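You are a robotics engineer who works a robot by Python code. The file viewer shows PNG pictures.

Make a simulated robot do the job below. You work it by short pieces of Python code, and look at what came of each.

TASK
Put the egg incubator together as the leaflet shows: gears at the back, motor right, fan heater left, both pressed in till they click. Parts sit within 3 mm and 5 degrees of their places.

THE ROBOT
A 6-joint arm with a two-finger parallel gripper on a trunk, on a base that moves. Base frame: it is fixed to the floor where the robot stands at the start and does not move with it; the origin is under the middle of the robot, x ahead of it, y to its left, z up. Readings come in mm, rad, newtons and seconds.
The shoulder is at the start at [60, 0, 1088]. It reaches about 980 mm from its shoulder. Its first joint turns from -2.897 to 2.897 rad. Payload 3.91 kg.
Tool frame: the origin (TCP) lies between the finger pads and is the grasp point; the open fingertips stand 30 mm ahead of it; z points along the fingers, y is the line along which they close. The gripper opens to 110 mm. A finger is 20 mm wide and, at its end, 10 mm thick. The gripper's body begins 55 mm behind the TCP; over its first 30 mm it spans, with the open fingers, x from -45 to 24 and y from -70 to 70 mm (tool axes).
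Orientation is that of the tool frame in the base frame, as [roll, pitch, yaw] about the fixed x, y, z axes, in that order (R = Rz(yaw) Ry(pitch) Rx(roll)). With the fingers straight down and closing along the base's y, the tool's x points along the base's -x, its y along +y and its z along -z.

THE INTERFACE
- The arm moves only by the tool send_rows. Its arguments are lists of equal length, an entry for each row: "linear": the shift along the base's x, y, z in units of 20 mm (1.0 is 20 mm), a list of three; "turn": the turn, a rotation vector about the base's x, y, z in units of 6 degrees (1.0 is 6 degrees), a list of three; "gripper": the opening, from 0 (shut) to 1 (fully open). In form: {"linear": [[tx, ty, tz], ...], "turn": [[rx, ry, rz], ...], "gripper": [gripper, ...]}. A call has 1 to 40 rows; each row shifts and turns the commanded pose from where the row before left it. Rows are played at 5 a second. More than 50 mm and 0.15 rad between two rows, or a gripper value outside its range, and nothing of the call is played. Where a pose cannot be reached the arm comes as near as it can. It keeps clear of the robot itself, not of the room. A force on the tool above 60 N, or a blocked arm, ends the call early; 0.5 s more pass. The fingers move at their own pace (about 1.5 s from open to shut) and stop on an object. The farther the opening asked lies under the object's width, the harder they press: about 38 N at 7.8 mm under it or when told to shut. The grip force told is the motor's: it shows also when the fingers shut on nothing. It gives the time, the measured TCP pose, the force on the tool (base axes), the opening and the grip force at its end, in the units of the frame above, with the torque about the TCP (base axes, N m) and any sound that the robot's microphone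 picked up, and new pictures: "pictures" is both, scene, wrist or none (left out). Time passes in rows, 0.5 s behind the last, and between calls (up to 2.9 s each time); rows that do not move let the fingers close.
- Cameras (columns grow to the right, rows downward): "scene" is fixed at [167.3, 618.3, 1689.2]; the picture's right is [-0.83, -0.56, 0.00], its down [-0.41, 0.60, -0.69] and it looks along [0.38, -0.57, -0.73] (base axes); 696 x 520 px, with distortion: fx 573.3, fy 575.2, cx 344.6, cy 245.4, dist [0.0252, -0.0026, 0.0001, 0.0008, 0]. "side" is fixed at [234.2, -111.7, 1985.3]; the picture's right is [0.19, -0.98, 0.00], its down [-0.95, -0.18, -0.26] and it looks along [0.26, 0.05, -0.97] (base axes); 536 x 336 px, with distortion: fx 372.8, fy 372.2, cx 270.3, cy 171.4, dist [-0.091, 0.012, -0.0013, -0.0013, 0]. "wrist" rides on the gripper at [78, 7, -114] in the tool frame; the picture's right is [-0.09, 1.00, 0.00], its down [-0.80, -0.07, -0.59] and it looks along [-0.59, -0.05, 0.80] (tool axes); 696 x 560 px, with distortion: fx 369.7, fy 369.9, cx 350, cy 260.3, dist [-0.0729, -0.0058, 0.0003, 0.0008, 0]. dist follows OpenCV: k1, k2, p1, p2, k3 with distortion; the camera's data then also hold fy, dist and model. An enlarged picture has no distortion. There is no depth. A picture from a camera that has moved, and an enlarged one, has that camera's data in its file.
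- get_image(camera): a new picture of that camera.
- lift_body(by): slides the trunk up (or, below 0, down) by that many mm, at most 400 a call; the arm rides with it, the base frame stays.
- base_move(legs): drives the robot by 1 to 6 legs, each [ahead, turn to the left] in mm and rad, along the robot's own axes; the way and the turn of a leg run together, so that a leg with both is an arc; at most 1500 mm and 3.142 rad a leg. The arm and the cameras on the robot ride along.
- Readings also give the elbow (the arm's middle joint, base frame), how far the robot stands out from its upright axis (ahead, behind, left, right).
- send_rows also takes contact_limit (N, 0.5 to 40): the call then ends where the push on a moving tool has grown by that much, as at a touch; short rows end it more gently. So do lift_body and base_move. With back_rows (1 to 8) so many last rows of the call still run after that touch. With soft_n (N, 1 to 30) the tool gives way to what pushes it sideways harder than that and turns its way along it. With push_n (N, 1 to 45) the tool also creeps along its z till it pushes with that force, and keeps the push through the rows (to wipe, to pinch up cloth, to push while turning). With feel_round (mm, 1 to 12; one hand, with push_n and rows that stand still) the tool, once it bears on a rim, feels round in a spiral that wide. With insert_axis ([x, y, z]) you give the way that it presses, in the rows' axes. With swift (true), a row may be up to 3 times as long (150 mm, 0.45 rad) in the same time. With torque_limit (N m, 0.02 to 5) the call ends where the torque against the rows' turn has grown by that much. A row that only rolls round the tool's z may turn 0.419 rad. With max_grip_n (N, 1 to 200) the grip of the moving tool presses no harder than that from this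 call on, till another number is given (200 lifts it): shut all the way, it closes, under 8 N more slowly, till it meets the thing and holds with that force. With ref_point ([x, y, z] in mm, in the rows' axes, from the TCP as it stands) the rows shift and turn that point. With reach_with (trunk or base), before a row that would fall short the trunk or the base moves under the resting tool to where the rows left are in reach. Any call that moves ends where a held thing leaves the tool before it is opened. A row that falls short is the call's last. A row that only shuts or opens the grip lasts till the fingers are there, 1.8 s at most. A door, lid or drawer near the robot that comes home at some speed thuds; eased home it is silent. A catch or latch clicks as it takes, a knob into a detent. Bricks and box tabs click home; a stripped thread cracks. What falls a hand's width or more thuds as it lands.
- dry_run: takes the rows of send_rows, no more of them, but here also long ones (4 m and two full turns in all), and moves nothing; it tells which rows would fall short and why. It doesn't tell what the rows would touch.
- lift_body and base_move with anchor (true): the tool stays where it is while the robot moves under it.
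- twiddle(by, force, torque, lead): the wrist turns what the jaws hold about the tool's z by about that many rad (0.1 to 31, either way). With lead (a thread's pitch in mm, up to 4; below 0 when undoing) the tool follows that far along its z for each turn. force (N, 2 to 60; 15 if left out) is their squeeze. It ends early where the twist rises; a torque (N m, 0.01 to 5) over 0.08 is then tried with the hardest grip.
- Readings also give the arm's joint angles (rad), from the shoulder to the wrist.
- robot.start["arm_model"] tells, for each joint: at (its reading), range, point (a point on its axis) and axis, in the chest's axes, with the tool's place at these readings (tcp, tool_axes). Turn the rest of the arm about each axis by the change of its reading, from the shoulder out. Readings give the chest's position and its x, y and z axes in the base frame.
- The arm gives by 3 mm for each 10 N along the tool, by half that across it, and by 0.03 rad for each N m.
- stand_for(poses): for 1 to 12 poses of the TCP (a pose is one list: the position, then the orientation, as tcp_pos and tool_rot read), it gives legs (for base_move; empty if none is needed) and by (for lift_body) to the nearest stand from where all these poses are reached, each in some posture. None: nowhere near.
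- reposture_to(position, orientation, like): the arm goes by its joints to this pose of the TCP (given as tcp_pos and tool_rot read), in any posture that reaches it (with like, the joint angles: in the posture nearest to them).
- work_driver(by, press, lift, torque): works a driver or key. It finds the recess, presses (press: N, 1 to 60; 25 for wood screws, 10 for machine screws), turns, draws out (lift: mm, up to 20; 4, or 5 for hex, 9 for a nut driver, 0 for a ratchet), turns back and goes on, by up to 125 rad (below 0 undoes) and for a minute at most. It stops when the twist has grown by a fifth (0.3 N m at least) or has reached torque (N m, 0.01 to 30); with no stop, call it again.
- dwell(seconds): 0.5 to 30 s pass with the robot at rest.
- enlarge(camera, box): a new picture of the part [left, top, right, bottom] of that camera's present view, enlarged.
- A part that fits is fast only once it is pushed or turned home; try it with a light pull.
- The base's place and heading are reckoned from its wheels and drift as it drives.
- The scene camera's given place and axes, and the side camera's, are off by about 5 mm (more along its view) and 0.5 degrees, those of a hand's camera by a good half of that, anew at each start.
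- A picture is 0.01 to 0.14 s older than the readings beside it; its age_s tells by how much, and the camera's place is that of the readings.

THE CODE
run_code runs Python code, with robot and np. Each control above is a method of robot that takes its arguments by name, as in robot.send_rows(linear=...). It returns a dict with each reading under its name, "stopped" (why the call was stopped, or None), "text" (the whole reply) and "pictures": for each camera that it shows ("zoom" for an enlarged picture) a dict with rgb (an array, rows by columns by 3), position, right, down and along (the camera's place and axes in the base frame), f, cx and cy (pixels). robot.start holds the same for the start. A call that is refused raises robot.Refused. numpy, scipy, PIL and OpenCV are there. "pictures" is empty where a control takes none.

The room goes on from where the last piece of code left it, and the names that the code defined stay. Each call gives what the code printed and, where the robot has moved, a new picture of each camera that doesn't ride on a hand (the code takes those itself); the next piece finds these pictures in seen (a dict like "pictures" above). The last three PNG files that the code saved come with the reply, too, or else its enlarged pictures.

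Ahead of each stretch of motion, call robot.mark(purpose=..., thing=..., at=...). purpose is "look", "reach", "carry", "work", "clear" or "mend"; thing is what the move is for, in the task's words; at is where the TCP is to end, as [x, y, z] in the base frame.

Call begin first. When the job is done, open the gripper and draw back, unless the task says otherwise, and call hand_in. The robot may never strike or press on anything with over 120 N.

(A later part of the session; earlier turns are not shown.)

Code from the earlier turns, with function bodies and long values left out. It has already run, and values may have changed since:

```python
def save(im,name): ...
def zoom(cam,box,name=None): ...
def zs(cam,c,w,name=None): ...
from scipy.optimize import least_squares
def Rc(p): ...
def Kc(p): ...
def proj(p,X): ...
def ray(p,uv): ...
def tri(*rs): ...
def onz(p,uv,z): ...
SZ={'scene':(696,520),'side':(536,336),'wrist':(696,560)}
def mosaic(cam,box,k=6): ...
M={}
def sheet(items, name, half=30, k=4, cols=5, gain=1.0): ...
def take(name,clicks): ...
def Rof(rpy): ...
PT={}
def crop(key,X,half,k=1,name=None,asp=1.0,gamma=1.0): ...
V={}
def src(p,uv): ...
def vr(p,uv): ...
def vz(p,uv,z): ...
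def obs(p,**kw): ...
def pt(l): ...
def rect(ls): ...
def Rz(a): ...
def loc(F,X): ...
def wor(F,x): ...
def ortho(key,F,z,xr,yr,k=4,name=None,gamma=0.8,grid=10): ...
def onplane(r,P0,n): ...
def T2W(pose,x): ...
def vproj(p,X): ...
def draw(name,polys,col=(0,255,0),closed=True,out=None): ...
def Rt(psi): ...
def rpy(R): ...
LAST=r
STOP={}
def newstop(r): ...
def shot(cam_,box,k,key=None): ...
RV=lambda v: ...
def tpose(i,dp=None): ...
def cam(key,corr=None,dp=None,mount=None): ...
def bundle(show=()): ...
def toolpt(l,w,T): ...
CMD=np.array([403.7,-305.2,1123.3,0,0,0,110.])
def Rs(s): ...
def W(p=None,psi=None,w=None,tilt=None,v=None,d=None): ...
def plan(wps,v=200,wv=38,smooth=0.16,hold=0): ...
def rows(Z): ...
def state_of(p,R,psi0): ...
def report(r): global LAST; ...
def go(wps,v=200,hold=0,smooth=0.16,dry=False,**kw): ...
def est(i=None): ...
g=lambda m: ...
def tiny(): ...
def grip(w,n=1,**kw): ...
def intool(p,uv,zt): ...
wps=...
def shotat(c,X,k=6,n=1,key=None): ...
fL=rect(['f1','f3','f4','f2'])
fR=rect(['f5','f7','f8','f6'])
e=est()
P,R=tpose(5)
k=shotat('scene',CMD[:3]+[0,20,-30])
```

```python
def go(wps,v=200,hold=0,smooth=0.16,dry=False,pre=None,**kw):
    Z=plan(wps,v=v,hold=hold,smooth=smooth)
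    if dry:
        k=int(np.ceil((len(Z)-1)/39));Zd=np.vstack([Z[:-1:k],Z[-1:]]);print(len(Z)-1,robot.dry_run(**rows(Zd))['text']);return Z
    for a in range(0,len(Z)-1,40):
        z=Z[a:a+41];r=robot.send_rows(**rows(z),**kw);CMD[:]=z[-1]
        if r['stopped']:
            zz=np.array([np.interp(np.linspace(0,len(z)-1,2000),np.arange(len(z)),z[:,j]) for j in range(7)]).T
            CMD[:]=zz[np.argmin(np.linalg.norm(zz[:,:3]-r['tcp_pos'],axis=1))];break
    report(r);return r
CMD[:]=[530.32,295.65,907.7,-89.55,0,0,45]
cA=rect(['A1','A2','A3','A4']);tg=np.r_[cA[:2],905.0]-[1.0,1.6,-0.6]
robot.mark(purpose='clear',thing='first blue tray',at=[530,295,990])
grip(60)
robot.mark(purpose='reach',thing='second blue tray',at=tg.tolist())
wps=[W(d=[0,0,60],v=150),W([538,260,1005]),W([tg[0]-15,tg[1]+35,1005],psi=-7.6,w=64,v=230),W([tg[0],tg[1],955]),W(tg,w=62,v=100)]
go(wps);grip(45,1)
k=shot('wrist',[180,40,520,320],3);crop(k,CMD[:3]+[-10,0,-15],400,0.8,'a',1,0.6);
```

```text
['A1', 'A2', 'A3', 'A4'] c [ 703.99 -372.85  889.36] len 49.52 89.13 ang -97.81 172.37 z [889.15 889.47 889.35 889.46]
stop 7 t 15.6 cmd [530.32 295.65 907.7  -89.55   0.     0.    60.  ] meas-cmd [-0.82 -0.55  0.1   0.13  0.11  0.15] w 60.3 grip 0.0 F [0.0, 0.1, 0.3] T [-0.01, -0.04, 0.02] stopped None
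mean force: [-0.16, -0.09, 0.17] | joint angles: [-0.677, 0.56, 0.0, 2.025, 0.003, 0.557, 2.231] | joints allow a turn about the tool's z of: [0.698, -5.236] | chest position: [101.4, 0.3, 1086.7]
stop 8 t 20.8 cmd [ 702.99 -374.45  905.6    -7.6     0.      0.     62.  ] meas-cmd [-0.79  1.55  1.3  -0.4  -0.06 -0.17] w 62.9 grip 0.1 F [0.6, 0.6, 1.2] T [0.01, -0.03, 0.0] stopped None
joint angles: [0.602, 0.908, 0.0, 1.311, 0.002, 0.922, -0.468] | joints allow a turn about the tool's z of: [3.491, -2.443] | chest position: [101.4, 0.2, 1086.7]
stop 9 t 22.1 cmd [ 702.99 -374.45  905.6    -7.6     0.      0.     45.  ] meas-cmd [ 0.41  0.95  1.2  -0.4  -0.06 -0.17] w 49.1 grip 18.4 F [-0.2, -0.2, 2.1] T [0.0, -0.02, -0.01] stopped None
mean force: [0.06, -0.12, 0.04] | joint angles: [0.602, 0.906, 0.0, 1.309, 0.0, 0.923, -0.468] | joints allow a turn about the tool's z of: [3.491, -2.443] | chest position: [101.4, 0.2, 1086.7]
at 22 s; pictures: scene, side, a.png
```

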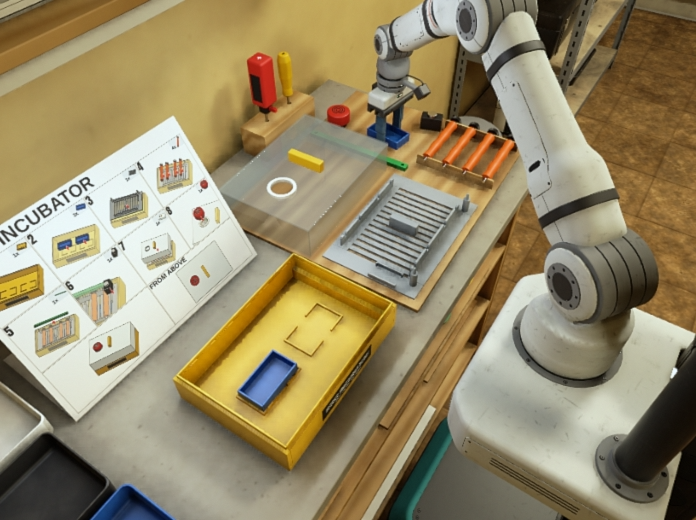

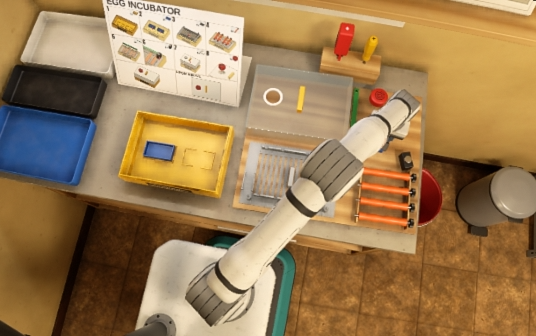

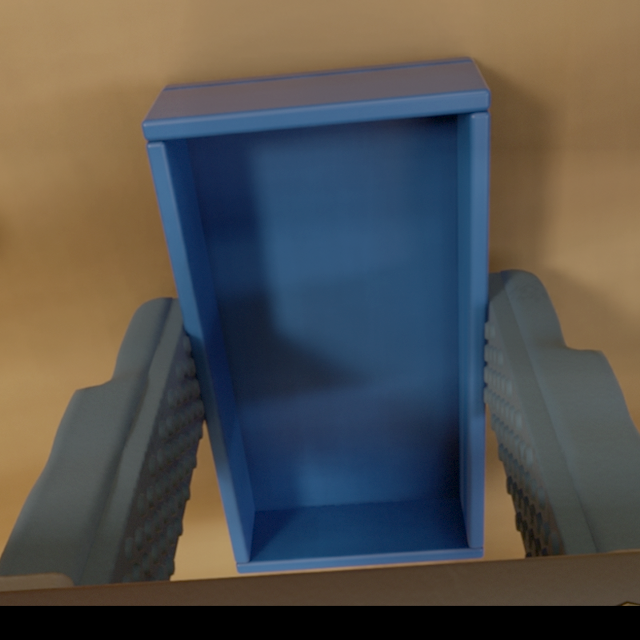

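```python
for z in [16,17]:
    print([intool('a',uv,z) for uv in [(142,122),(491,90),(238,573),(483,557)]])
q=np.mean([intool('a',uv,16.5) for uv in [(142,122),(491,90)]],0);dx=q[0]-44.7;print(dx)
tg=np.array([fR[0]+1.2,fR[1]+0.6-dx,921])
robot.mark(purpose='carry',thing='second blue tray',at=[tg[0],tg[1],908])
go([W(d=[0,0,55],v=120),W([685,-335,1010]),W([tg[0]+10,tg[1]-35,1005],psi=-89.4,v=230),W([tg[0],tg[1],965]),W(tg,v=100)])
k=shot('wrist',[200,0,500,240],3);crop(k,CMD[:3]+[0,40,-30],350,1.3,'a',0.6,0.7)
k=shotat('scene',CMD[:3]+[0,10,-10]);crop(k,CMD[:3]+[0,10,-10],260,1.8,'b',0.95,0.7);
```

```text
[array([ 43.43, -24.4 ,  16.  ]), array([43.56, 24.54, 16.  ]), array([-44.39, -24.08,  16.  ]), array([-44.16,  24.62,  16.  ])]
[array([ 43.17, -24.64,  17.  ]), array([43.29, 24.69, 17.  ]), array([-45.33, -24.31,  17.  ]), array([-45.1 ,  24.77,  17.  ])]
-1.3366086290085377
stop 10 t 26.7 cmd [531.33 173.   921.   -89.4    0.     0.    45.  ] meas-cmd [-0.43  0.5  -1.5   0.1  -0.06 -0.03] w 49.1 grip 18.3 F [0.4, 0.1, -0.3] T [0.01, -0.02, 0.02] stopped None
joint angles: [-0.438, 0.431, 0.0, 2.224, -0.002, 0.483, 1.998] | joints allow a turn about the tool's z of: [0.873, -4.887] | chest position: [101.5, 0.2, 1086.7]
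at 27 s; pictures: scene, side, a.png, b.png
```

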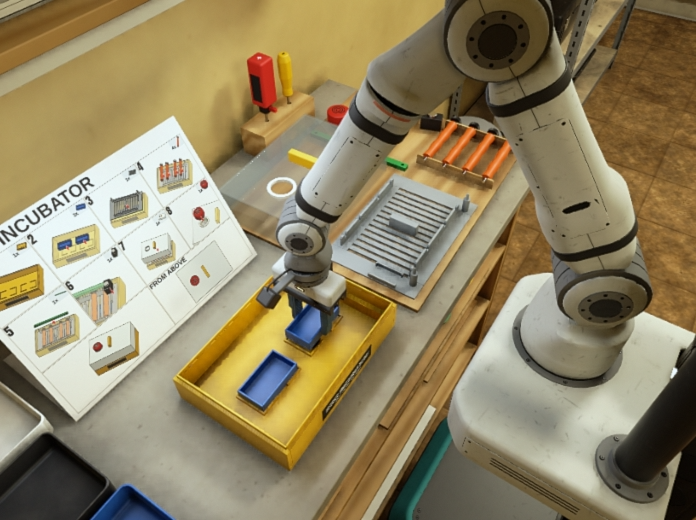

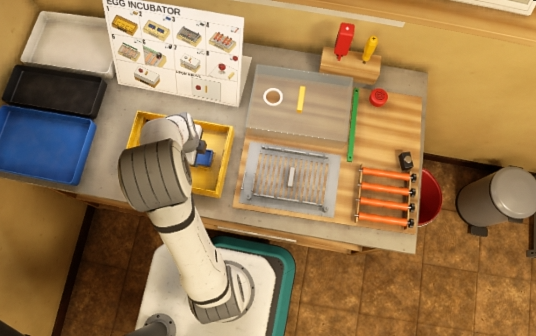

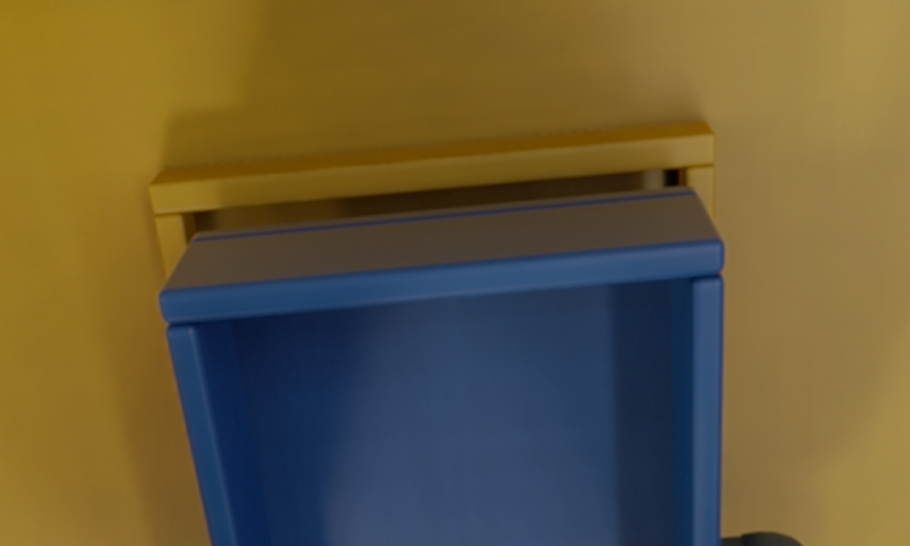

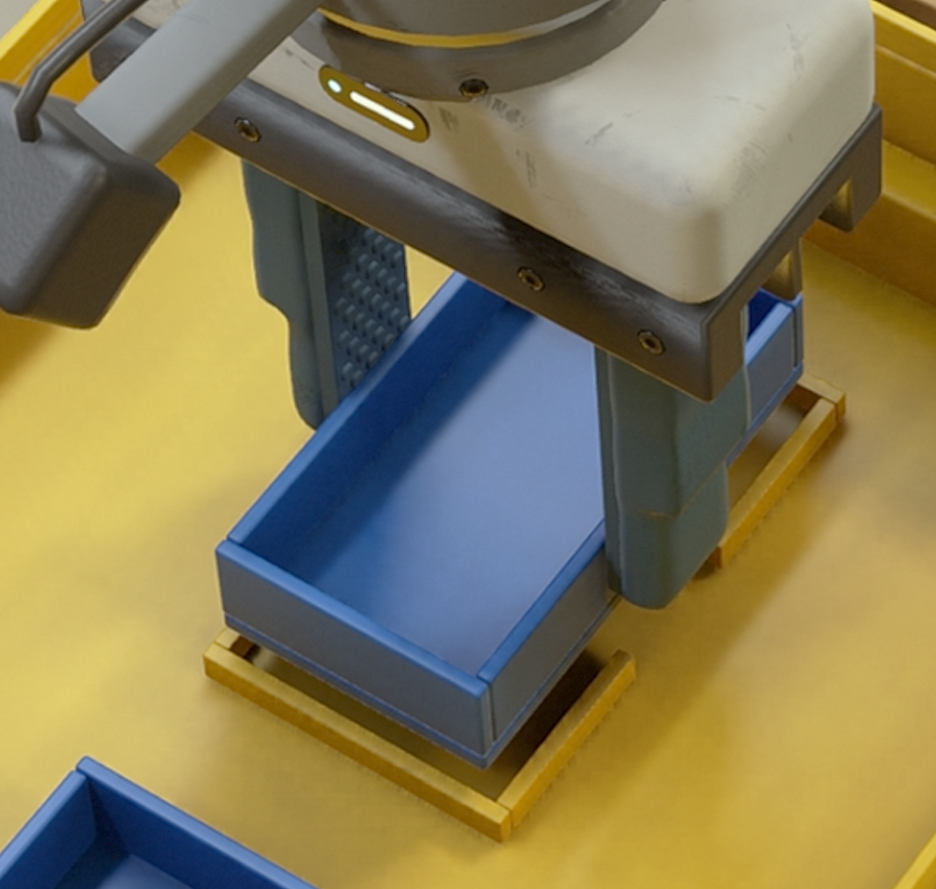

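```python
obs('a',f5=(715,133),f6=(148,184),v1=(725,238),v2=(157,291))
obs('b',TS1=(651,341),TS2=(530,278),TS3=(246,129),v1=(214,551),v2=(480,697),f5=(203,655),f6=(502,822),f8=(846,393))
import io,contextlib
def qb():
    f=io.StringIO()
    with contextlib.redirect_stdout(f): bundle()
    i=str(len(STOP)-1);print('\n'.join(l for l in f.getvalue().split('\n') if l.split(' ')[0] in('w'+i,'sc'+i,'si'+i)))
    e=est();print('est',e,'est-cmd',e-CMD[:6]);return e
e=qb();P,R=tpose(10)
T={l:(PT[l]-P)@R for l in ['v1','v2','f5','f6']};print(T)
off=(T['f5']+T['f6'])/2-[48.3,0,0]-((T['v1']+T['v2'])/2-[44.7,0,0]);off[2]=0;d=R@off;print(d)
assert np.linalg.norm(d)<2.5
r=go([W(d=[d[0],d[1],-2.5]),W(d=[0,0,-8],v=18),W(d=[0,0,-4],v=7)],v=18,smooth=0.08,contact_limit=3)
k=shotat('scene',CMD[:3]+[0,20,-30]);crop(k,CMD[:3]+[0,20,-30],250,1.3,'a',0.8,0.7);
```

```text
sc10 {} rms 0.46
w10 {} rms 0.37
est [531.26 172.95 921.11 -89.3    0.    -0.07] est-cmd [-0.07 -0.05  0.11  0.1   0.   -0.07]
{'v1': array([43.31, 24.72, 17.93]), 'v2': array([ 43.04, -25.05,  17.86]), 'f5': array([46.53, 27.18, 44.15]), 'f6': array([ 46.64, -29.84,  44.03])}
[-1.17 -0.2  -0.  ]
stop 11 t 28.2 cmd [530.16 172.8  914.3  -89.4    0.     0.    45.  ] meas-cmd [ 0.24  0.7  -0.   -0.13 -0.11 -0.15] w 49.1 grip 18.6 F [0.4, -2.4, -0.4] T [-0.09, -0.04, -0.1] stopped stopped in row 5: the force on the tool changed by as much as was asked; the commanded pose now lies on the row's line, as far along as the tool got
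joint angles: [-0.443, 0.443, 0.0, 2.231, -0.007, 0.466, 2.011] | joints allow a turn about the tool's z of: [0.873, -4.887] | chest position: [101.6, 0.1, 1086.7] | stopped in row 5: the force on the tool changed by as much as was asked; the commanded pose now lies on the row's line, as far along as the tool got
at 28 s; pictures: scene, side, a.png
```

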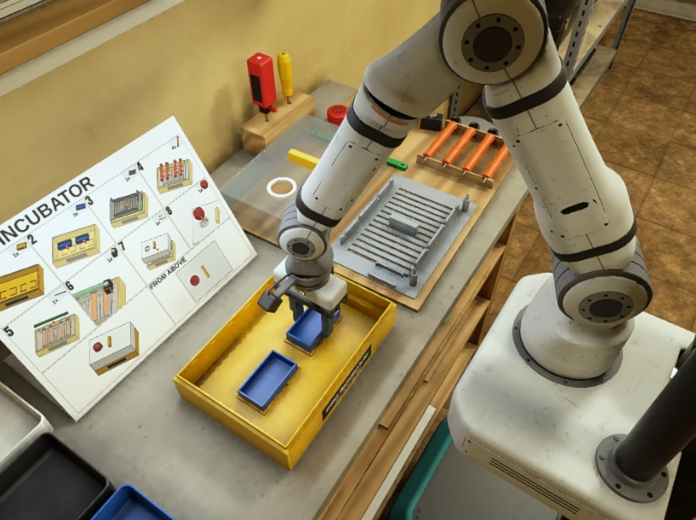

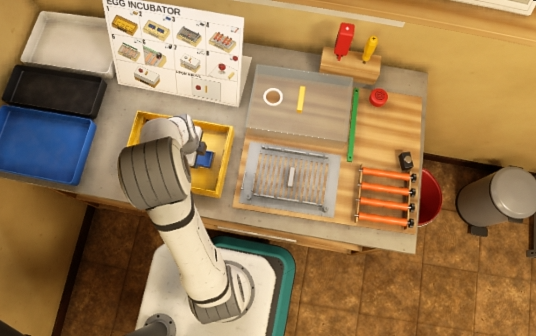

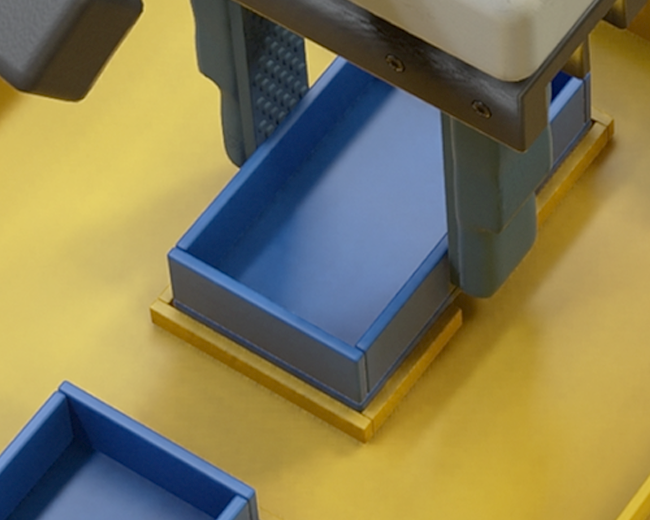

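```python
k=shot('wrist',[200,0,500,320],3);crop(k,CMD[:3]+[0,40,-30],350,1.5,'a',0.5,0.6)
crop('sc11',CMD[:3]+[0,10,-35],200,2.6,'b',0.9,0.7);
```

```text
at 28 s; pictures: a.png, b.png
```

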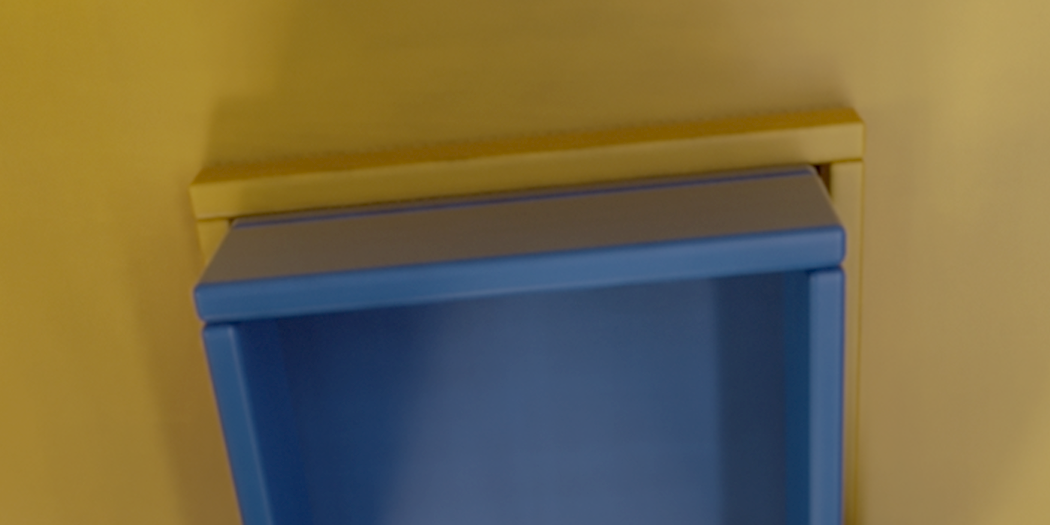

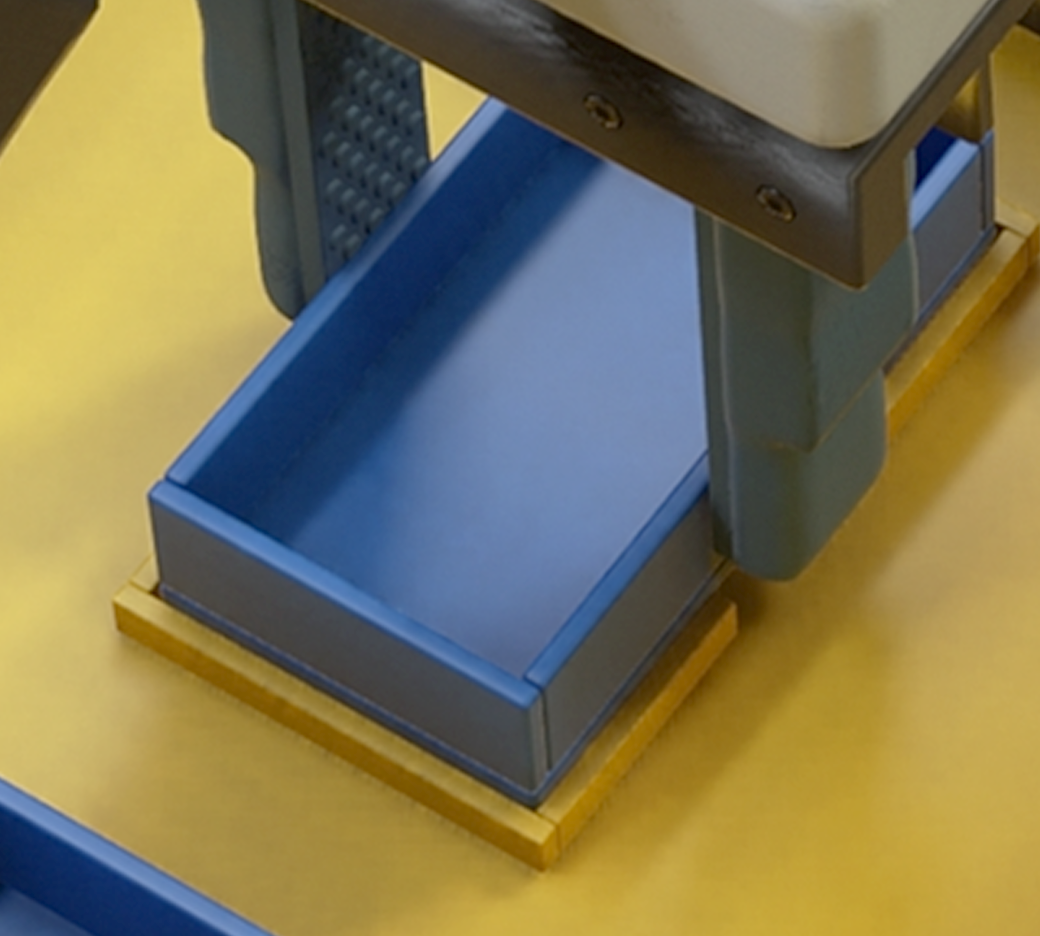

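```python
r=go([W(d=[0.3,-0.6,-1]),W(d=[0,0,-6],v=8)],v=10,smooth=0.08,contact_limit=5)
k=shotat('scene',CMD[:3]+[0,20,-30]);crop(k,CMD[:3]+[0,20,-30],250,1.3,'a',0.8,0.7);
```

```text
stop 12 t 30.2 cmd [530.46 172.2  910.5  -89.4    0.     0.    45.  ] meas-cmd [-0.66  1.   -0.   -0.02 -0.11 -0.04] w 49.1 grip 18.5 F [0.2, -0.3, 1.8] T [-0.03, 0.04, -0.03] stopped stopped in row 7: the force on the tool changed by as much as was asked; the commanded pose now lies on the row's line, as far along as the tool got
joint angles: [-0.442, 0.454, 0.0, 2.231, -0.003, 0.456, 2.004] | joints allow a turn about the tool's z of: [0.873, -4.887] | chest position: [101.4, 0.3, 1086.7] | stopped in row 7: the force on the tool changed by as much as was asked; the commanded pose now lies on the row's line, as far along as the tool got
at 30 s; pictures: scene, side, a.png
```

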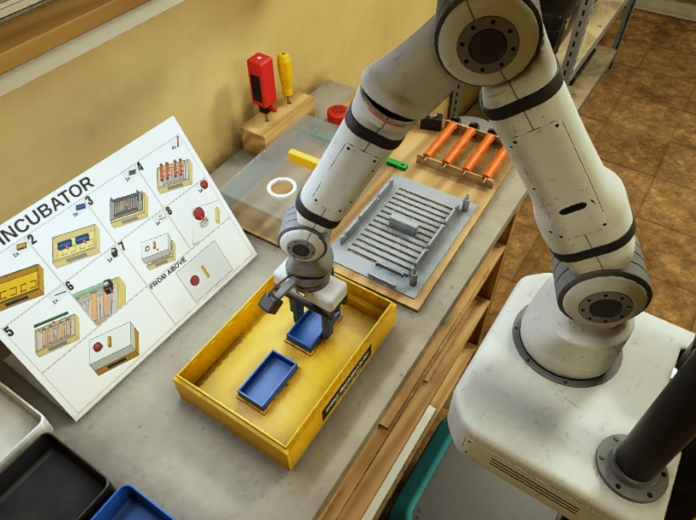

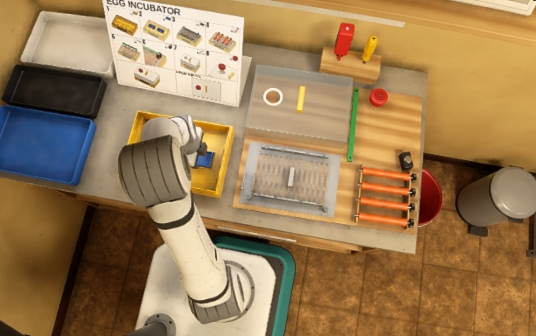

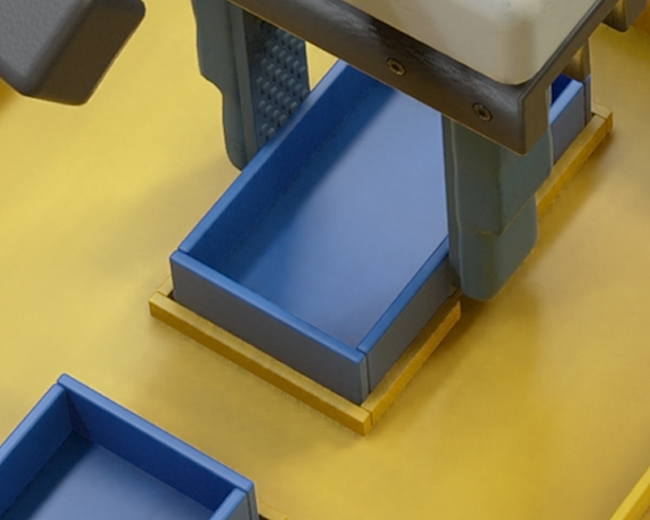

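```python
cG=rect(['gFL','gFR','gNR','gNL'])
tg=np.array([cG[0]-0.3,cG[1]-0.7,906.])
robot.mark(purpose='clear',thing='second blue tray',at=[530,172,980])
grip(60)
robot.mark(purpose='reach',thing='grey grid',at=tg.tolist())
wps=[W(d=[0,0,55],v=150),W([528,140,992],psi=-100),W([tg[0],tg[1]+25,990],psi=-175,w=34),W([tg[0],tg[1],950],psi=-178.5),W(tg,w=28,v=100)]
go(wps,dry=True);go(wps)
k=shot('wrist',[0,0,696,330],2);crop(k,CMD[:3]+[0,0,-15],700,0.95,'a',0.5,0.7)
k=shotat('scene',[530,233,890],n=1.5);crop(k,[530,233,890],400,1,'b',1,0.8)
k=shotat('side',[530,233,890],n=1.5);crop(k,[530,233,890],300,1.5,'c',0.6,0.8);
```

```text
['gFL', 'gFR', 'gNR', 'gNL'] c [ 520.59 -123.41  871.74] len 289.58 199.46 ang -88.53 -178.5 z [871.75 871.9  871.5  871.8 ]
stop 13 t 30.9 cmd [530.46 172.2  910.5  -89.4    0.     0.    60.  ] meas-cmd [-0.56  1.   -0.3  -0.02 -0.11 -0.04] w 60.2 grip 0.2 F [-0.2, 0.5, 0.1] T [0.0, 0.01, 0.01] stopped None
mean force: [-0.11, 0.13, 0.08] | joint angles: [-0.442, 0.456, 0.0, 2.231, -0.003, 0.456, 2.004] | joints allow a turn about the tool's z of: [0.873, -4.887] | chest position: [101.4, 0.3, 1086.7]
20 every row is in reach
stop 14 t 35.4 cmd [ 520.29 -123.56  928.23 -178.42    0.      0.     30.86] meas-cmd [ 2.11 -0.14 -0.03 -0.15  2.27  0.11] w 28.7 grip 0.0 F [1.2, -0.3, 5.3] T [0.07, -0.03, -0.05] stopped stopped in row 20: the force on the tool passed its limit at 64 N (the readings are from after the stop); the commanded pose is now the measured one
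joint angles: [0.351, 0.377, 0.0, 2.293, 0.08, 0.489, 2.695] | joints allow a turn about the tool's z of: [0.175, -5.585] | chest position: [100.0, 0.5, 1087.3] | stops so far: 1, the hardest at 64 N | stopped in row 20: the force on the tool passed its limit at 64 N (the readings are from after the stop); the commanded pose is now the measured one
at 35 s; hardest force stop 64 N; pictures: scene, side, a.png, b.png, c.png
```

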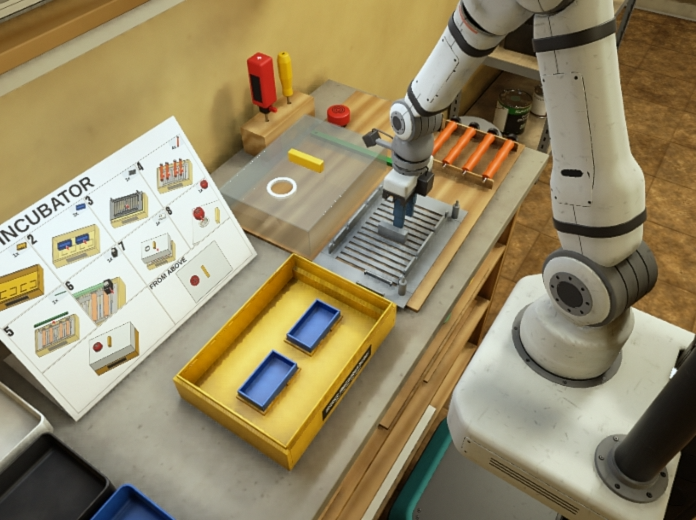

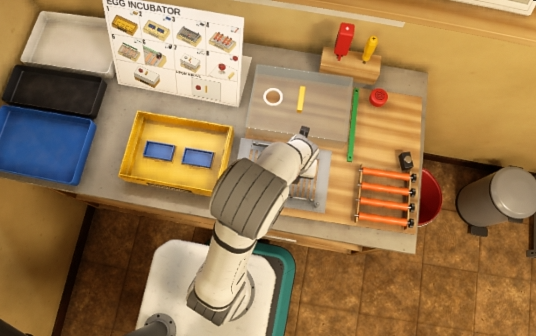

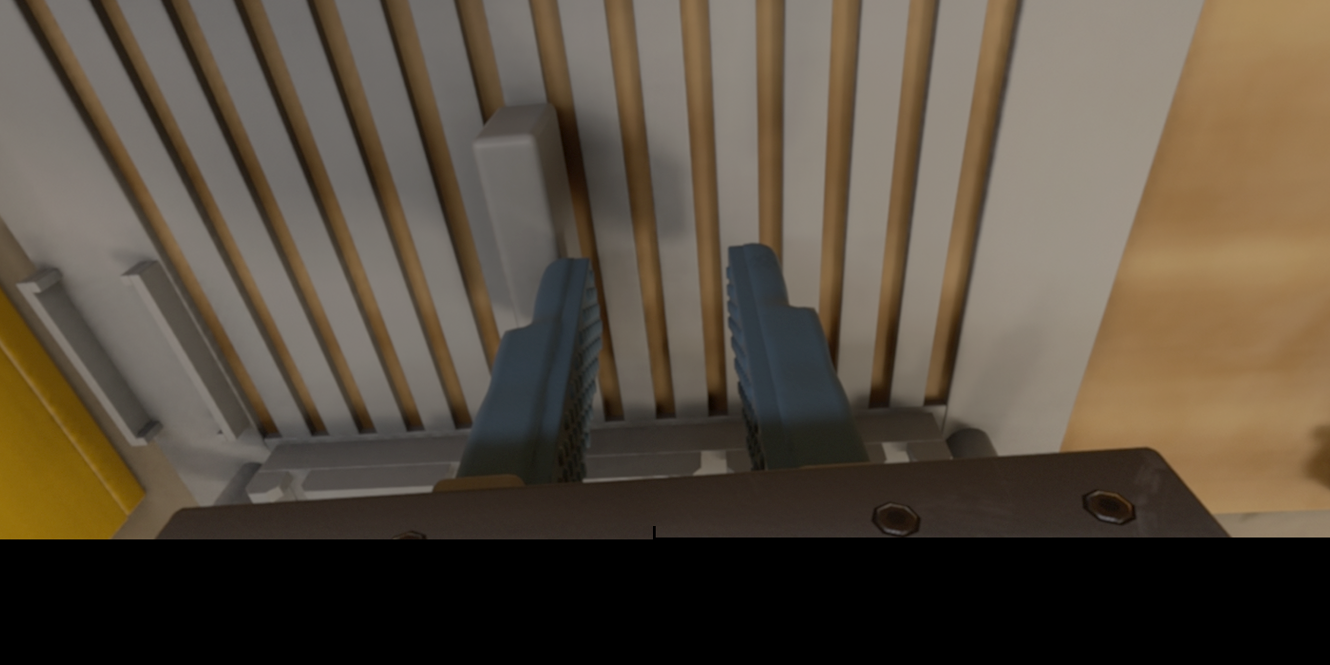

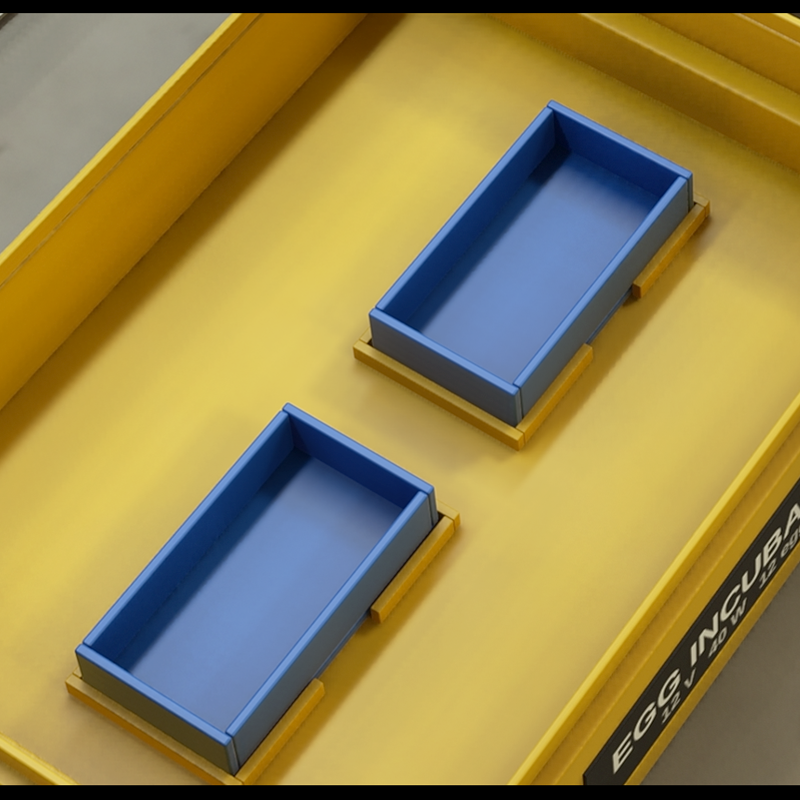

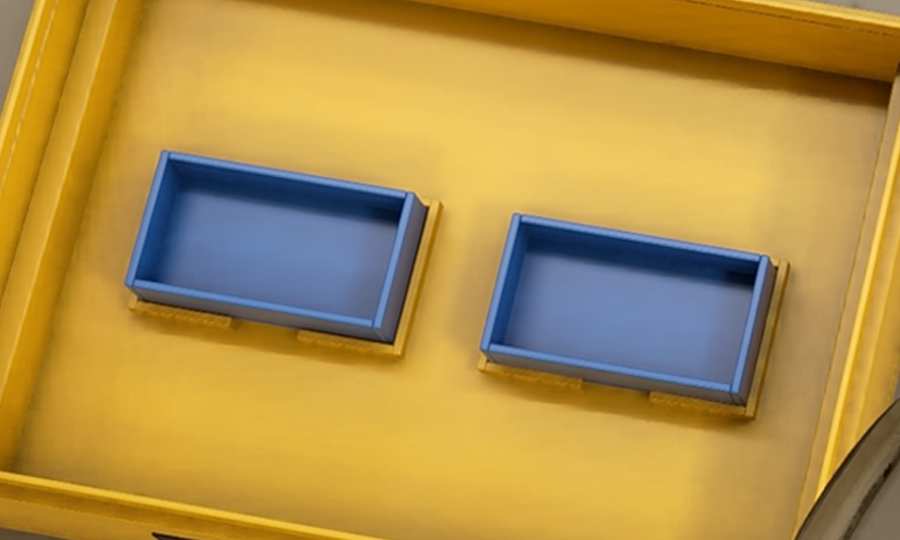

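```python
CMD[:6]=state_of(STOP[14]['p'],STOP[14]['R'],-178.5);CMD[6]=28.7;STOP[14]['cmd']=CMD.copy()
print(LAST['text'])
k=shot('scene',[280,160,480,330],6,'sc14b');crop(k,[520,-70,880],520,1.25,'a',0.85,0.8)
k=shot('side',[205,115,345,225],6,'si14b');crop(k,[540,-70,880],400,1.5,'b',0.8,0.8)
a=zoom('wrist',[250,100,450,260]);print(a['position'],M['w14']['position'],a['along'],M['w14']['along'])
for n in 'ab': draw(n,[[PT[l]] for l in ['L2','L3','O3','D4','D3','gNR','gNL','gFL','gFR']])
```

```text
t: 35.4
tcp_pos: [522.4, -123.7, 928.2]
tool_rot: [-3.102, 0.001, 0.025]
wrist_force: [1.2, -0.3, 5.3]
ft_torque: [0.07, -0.03, -0.05]
gripper_width: 28.7
finger_force: 0.0
joint angles: [0.351, 0.377, 0.0, 2.293, 0.08, 0.489, 2.695]
elbow: [332.1, -65.4, 1443.8]
joints allow a turn about the tool's z of: [0.175, -5.585]
trunk travel left (down, up): [-514.0, 96.0]
robot x, y, heading: [99.6, 1.1, -0.0]
stands out: [524.0, 260.0, 263.0, 263.0]
chest position: [100.0, 0.5, 1087.3]
chest axes: [[1.0, -0.0019, 0.0003], [0.0019, 1.0, -0.0002], [-0.0003, 0.0002, 1.0]]
stops so far: 1, the hardest at 64 N
stopped in row 20: the force on the tool passed its limit at 64 N (the readings are from after the stop); the commanded pose is now the measured one
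[ 599.3 -133.1 1041.2] [ 599.5 -133.4 1041.1] [-0.59  0.07 -0.8 ] [-0.59  0.07 -0.8 ]
at 35 s; pictures: a.png, b.png
```

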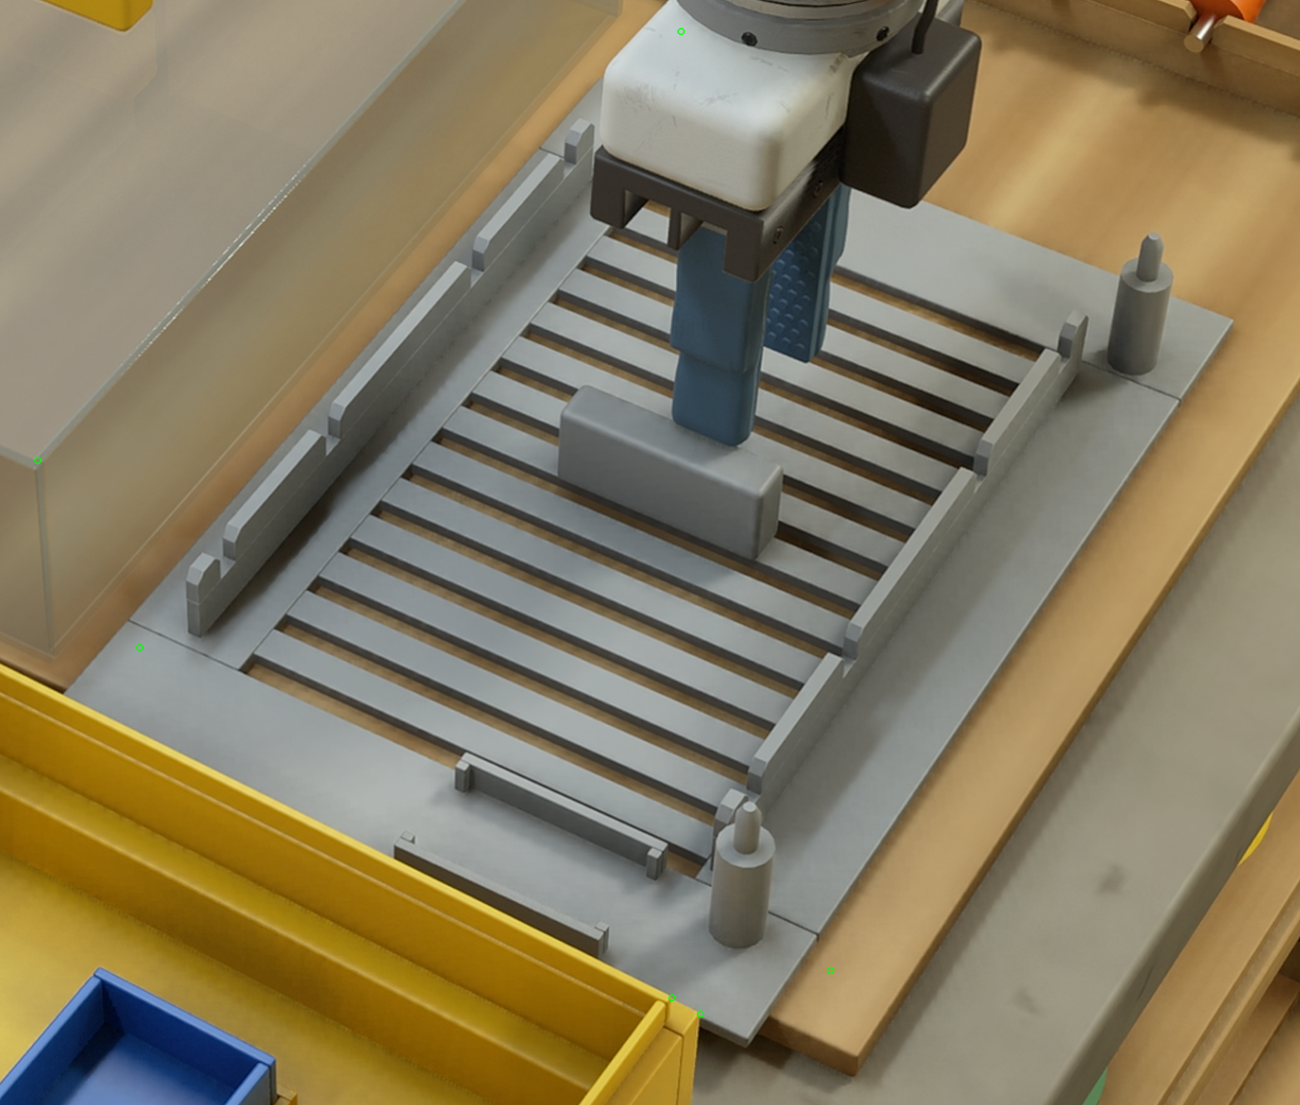

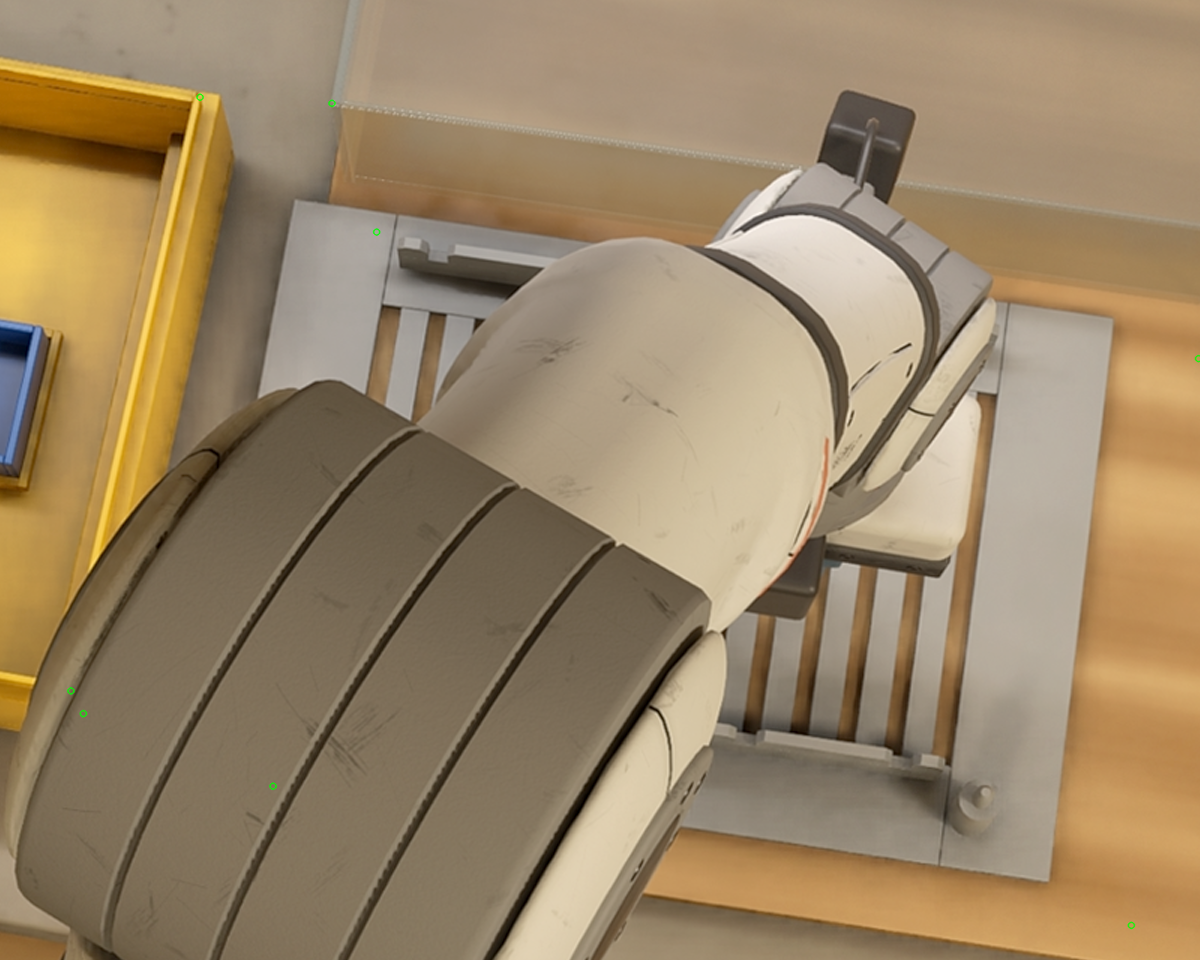

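```python
G0=(cG,181.48)
GM={l:loc(G0,PT[l]) for l in ['gNR','gNL','gFL','gFR','pinR','pinL','k1','k2','k3','k4','postL']};print(GM)
def fit(model,views,x0,free=(0,1,2,3,4,5)):
    # x: x,y,z,yaw,tiltx,tilty
    x0=np.array(x0,float);free=list(free);vs=[(V[n] if isinstance(n,str) else n,d) for n,d in views]
    def res(y):
        x=x0.copy();x[free]=y;R=RV([x[4],x[5],0])@Rz(x[3]);r=[]
        for p,d in vs:
            e=proj(cam(p['src']),[R@model[l]+x[:3] for l in d])-np.array([src(p,uv) for uv in d.values()]);r.append(e.ravel()/(2.2 if p['cam']=='wrist' else 1))
        return np.concatenate(r)
    s=least_squares(res,x0[free],loss='soft_l1');x0[free]=s.x;print('fit',x0,'res',np.round(s.fun,1));return x0
g=fit(GM,[('a',dict(gNR=(1234,320),gNL=(748,1039),pinR=(1153,236),pinL=(750,805),k1=(394,846),k2=(466,753),k3=(668,845))),('b',dict(gFL=(295,200),gFR=(1113,318),gNR=(1049,880),pinR=(985,790)))],[526,-95,871.7,181.5,0,0])
robot.mark(purpose='mend',thing='grey grid',at=[g[0],g[1],907])
go([W(d=[0,0,14]),W([g[0]-0.3,g[1]-0.6,944],psi=g[3]-360,tilt=[0,0],w=34)],v=60)
k=shot('wrist',[0,0,696,330],2);crop(k,CMD[:3]+[0,0,-15],700,0.95,'a',0.5,0.7)
k=shot('scene',[280,130,480,330],6);crop(k,[520,-70,900],520,1.25,'b',0.95,0.8);
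```

```text
{'gNR': array([ 99.8 , 144.82,  -0.24]), 'gNL': array([  99.66, -144.75,    0.06]), 'gFL': array([ -99.7 , -144.84,    0.02]), 'gFR': array([-99.76, 144.77,   0.16]), 'pinR': array([ 81.97, 115.92,  45.48]), 'pinL': array([  82.08, -116.11,   45.5 ]), 'k1': array([   1.74, -143.67,    9.42]), 'k2': array([   1.46, -108.75,    9.4 ]), 'k3': array([  58.32, -108.34,    8.67]), 'k4': array([  58.37, -143.53,    9.26]), 'postL': array([  81.99, -115.89,   31.24])}
fit [528.43 -93.53 871.3  182.06   0.04   0.25] res [-0.6  0.1 -0.5 -0.5 -0.1 -0.6 -0.3  0.9  0.7  0.1 -0.2  0.   0.1 -0.4 -0.7  0.1  0.1  0.2 -0.1  0.8  0.7  0.7]
stop 15 t 37.2 cmd [ 528.13  -94.13  944.   -177.94    0.      0.     34.  ] meas-cmd [-1.23  0.33 -1.4   0.11 -0.19 -0.35] w 33.2 grip 0.1 F [0.3, 0.0, 0.4] T [0.02, 0.04, 0.0] stopped None
joint angles: [0.248, 0.332, 0.0, 2.311, -0.005, 0.494, 2.859] | joints allow a turn about the tool's z of: [0.0, -5.76] | chest position: [100.8, 0.5, 1088.3] | stops so far: 1, the hardest at 64 N
at 37 s; pictures: scene, side, a.png, b.png
```

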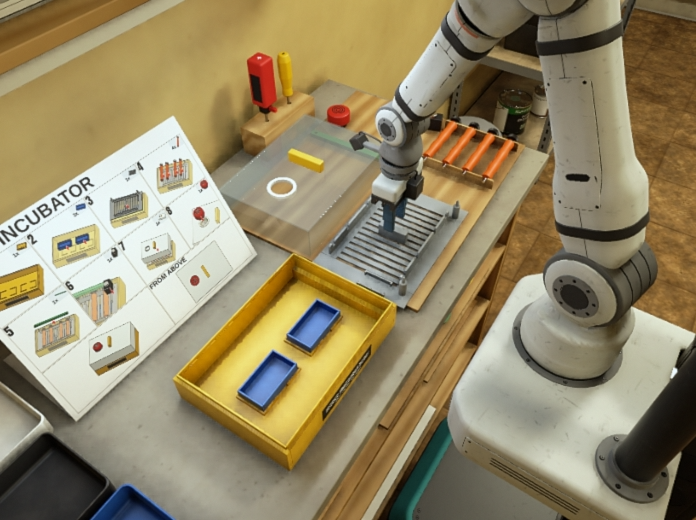

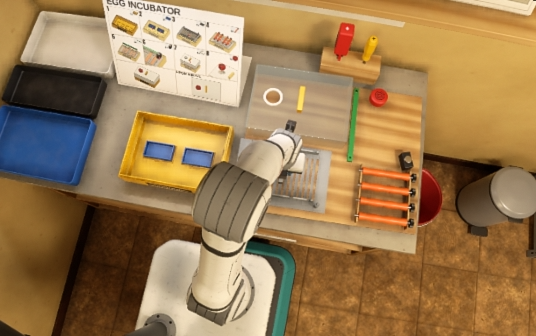

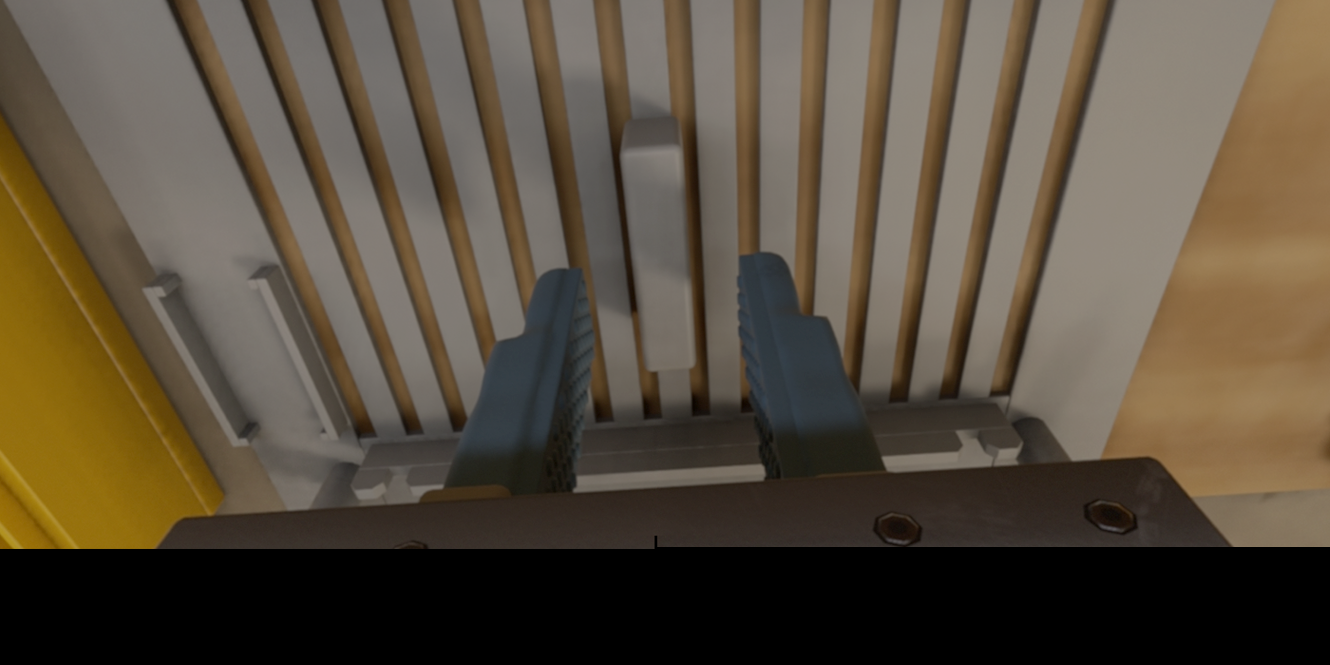

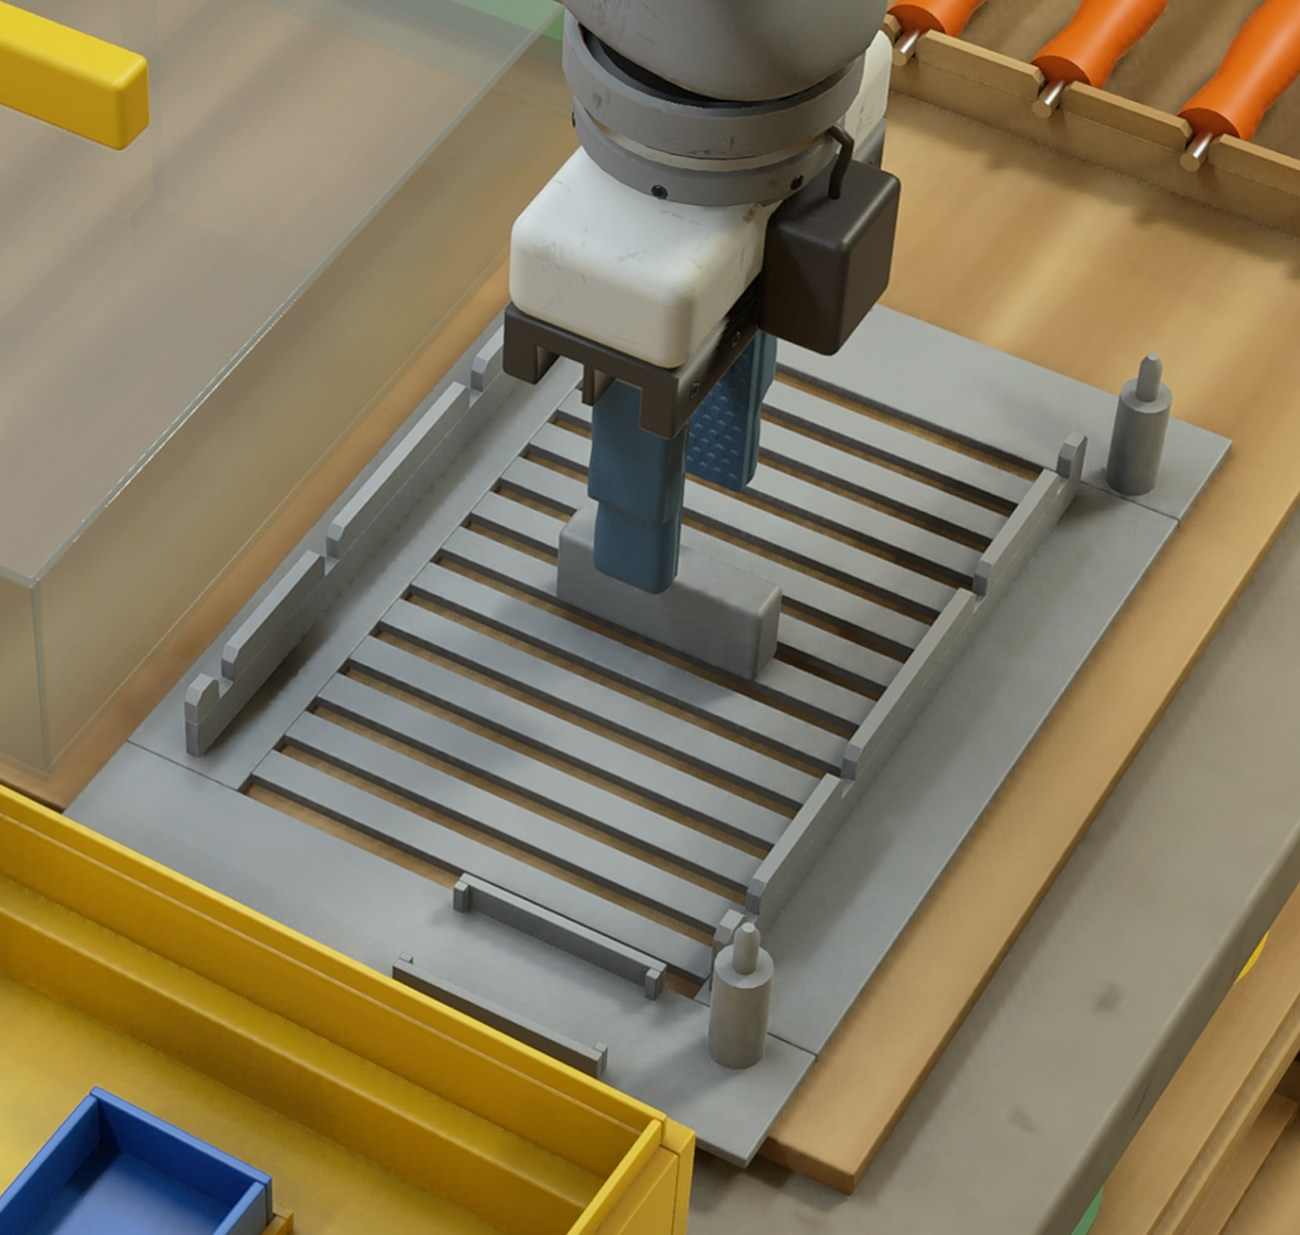

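```python
P,R=tpose(15);zt=P[2]-896.9
H=[intool('a',uv,zt) for uv in [(619,151),(681,146),(695,367),(646,371)]];print(H,np.mean(H,0),R@np.mean(H,0))
d=R@np.mean(H,0)
robot.mark(purpose='reach',thing='grey grid',at=[g[0],g[1],906])
r=go([W(d=[np.clip(d[0],-2,2),np.clip(d[1],-2,2),-10],tilt=[0.15,0.25]),W(d=[0,0,-26.5],w=26)],v=60,smooth=0.08,contact_limit=6)
if not r['stopped']: grip(4,1)
k=shot('wrist',[0,0,696,330],2);crop(k,CMD[:3]+[0,0,-15],700,0.95,'a',0.5,0.7);
```

```text
[array([29.51, -7.51, 45.7 ]), array([29.43,  6.32, 45.7 ]), array([-29.77,   6.13,  45.7 ]), array([-29.95,  -7.27,  45.7 ])] [-0.19 -0.58 45.7 ] [  0.06   0.42 -45.7 ]
stop 16 t 39.3 cmd [ 528.19  -93.71  907.5  -177.94    0.15    0.25   26.  ] meas-cmd [-1.79 -0.99 -0.9   0.11 -0.29 -0.37] w 27.0 grip 0.0 F [-0.7, -1.1, 0.5] T [-0.02, -0.01, 0.01] stopped None
joint angles: [0.25, 0.422, 0.0, 2.32, -0.007, 0.394, 2.857] | joints allow a turn about the tool's z of: [0.175, -5.76] | chest position: [100.9, 0.7, 1088.3] | stops so far: 1, the hardest at 64 N
stop 17 t 40.1 cmd [ 528.19  -93.71  907.5  -177.94    0.15    0.25    4.  ] meas-cmd [-1.99 -0.89 -0.8   0.11 -0.18 -0.37] w 13.8 grip 35.4 F [-0.8, -0.5, 1.1] T [-0.2, 0.1, -0.04] stopped None
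mean force: [-0.36, -0.22, 0.26] | joint angles: [0.25, 0.422, 0.0, 2.321, -0.005, 0.394, 2.855] | joints allow a turn about the tool's z of: [0.175, -5.76] | chest position: [100.8, 0.6, 1088.3] | stops so far: 1, the hardest at 64 N
at 40 s; pictures: scene, side, a.png
```

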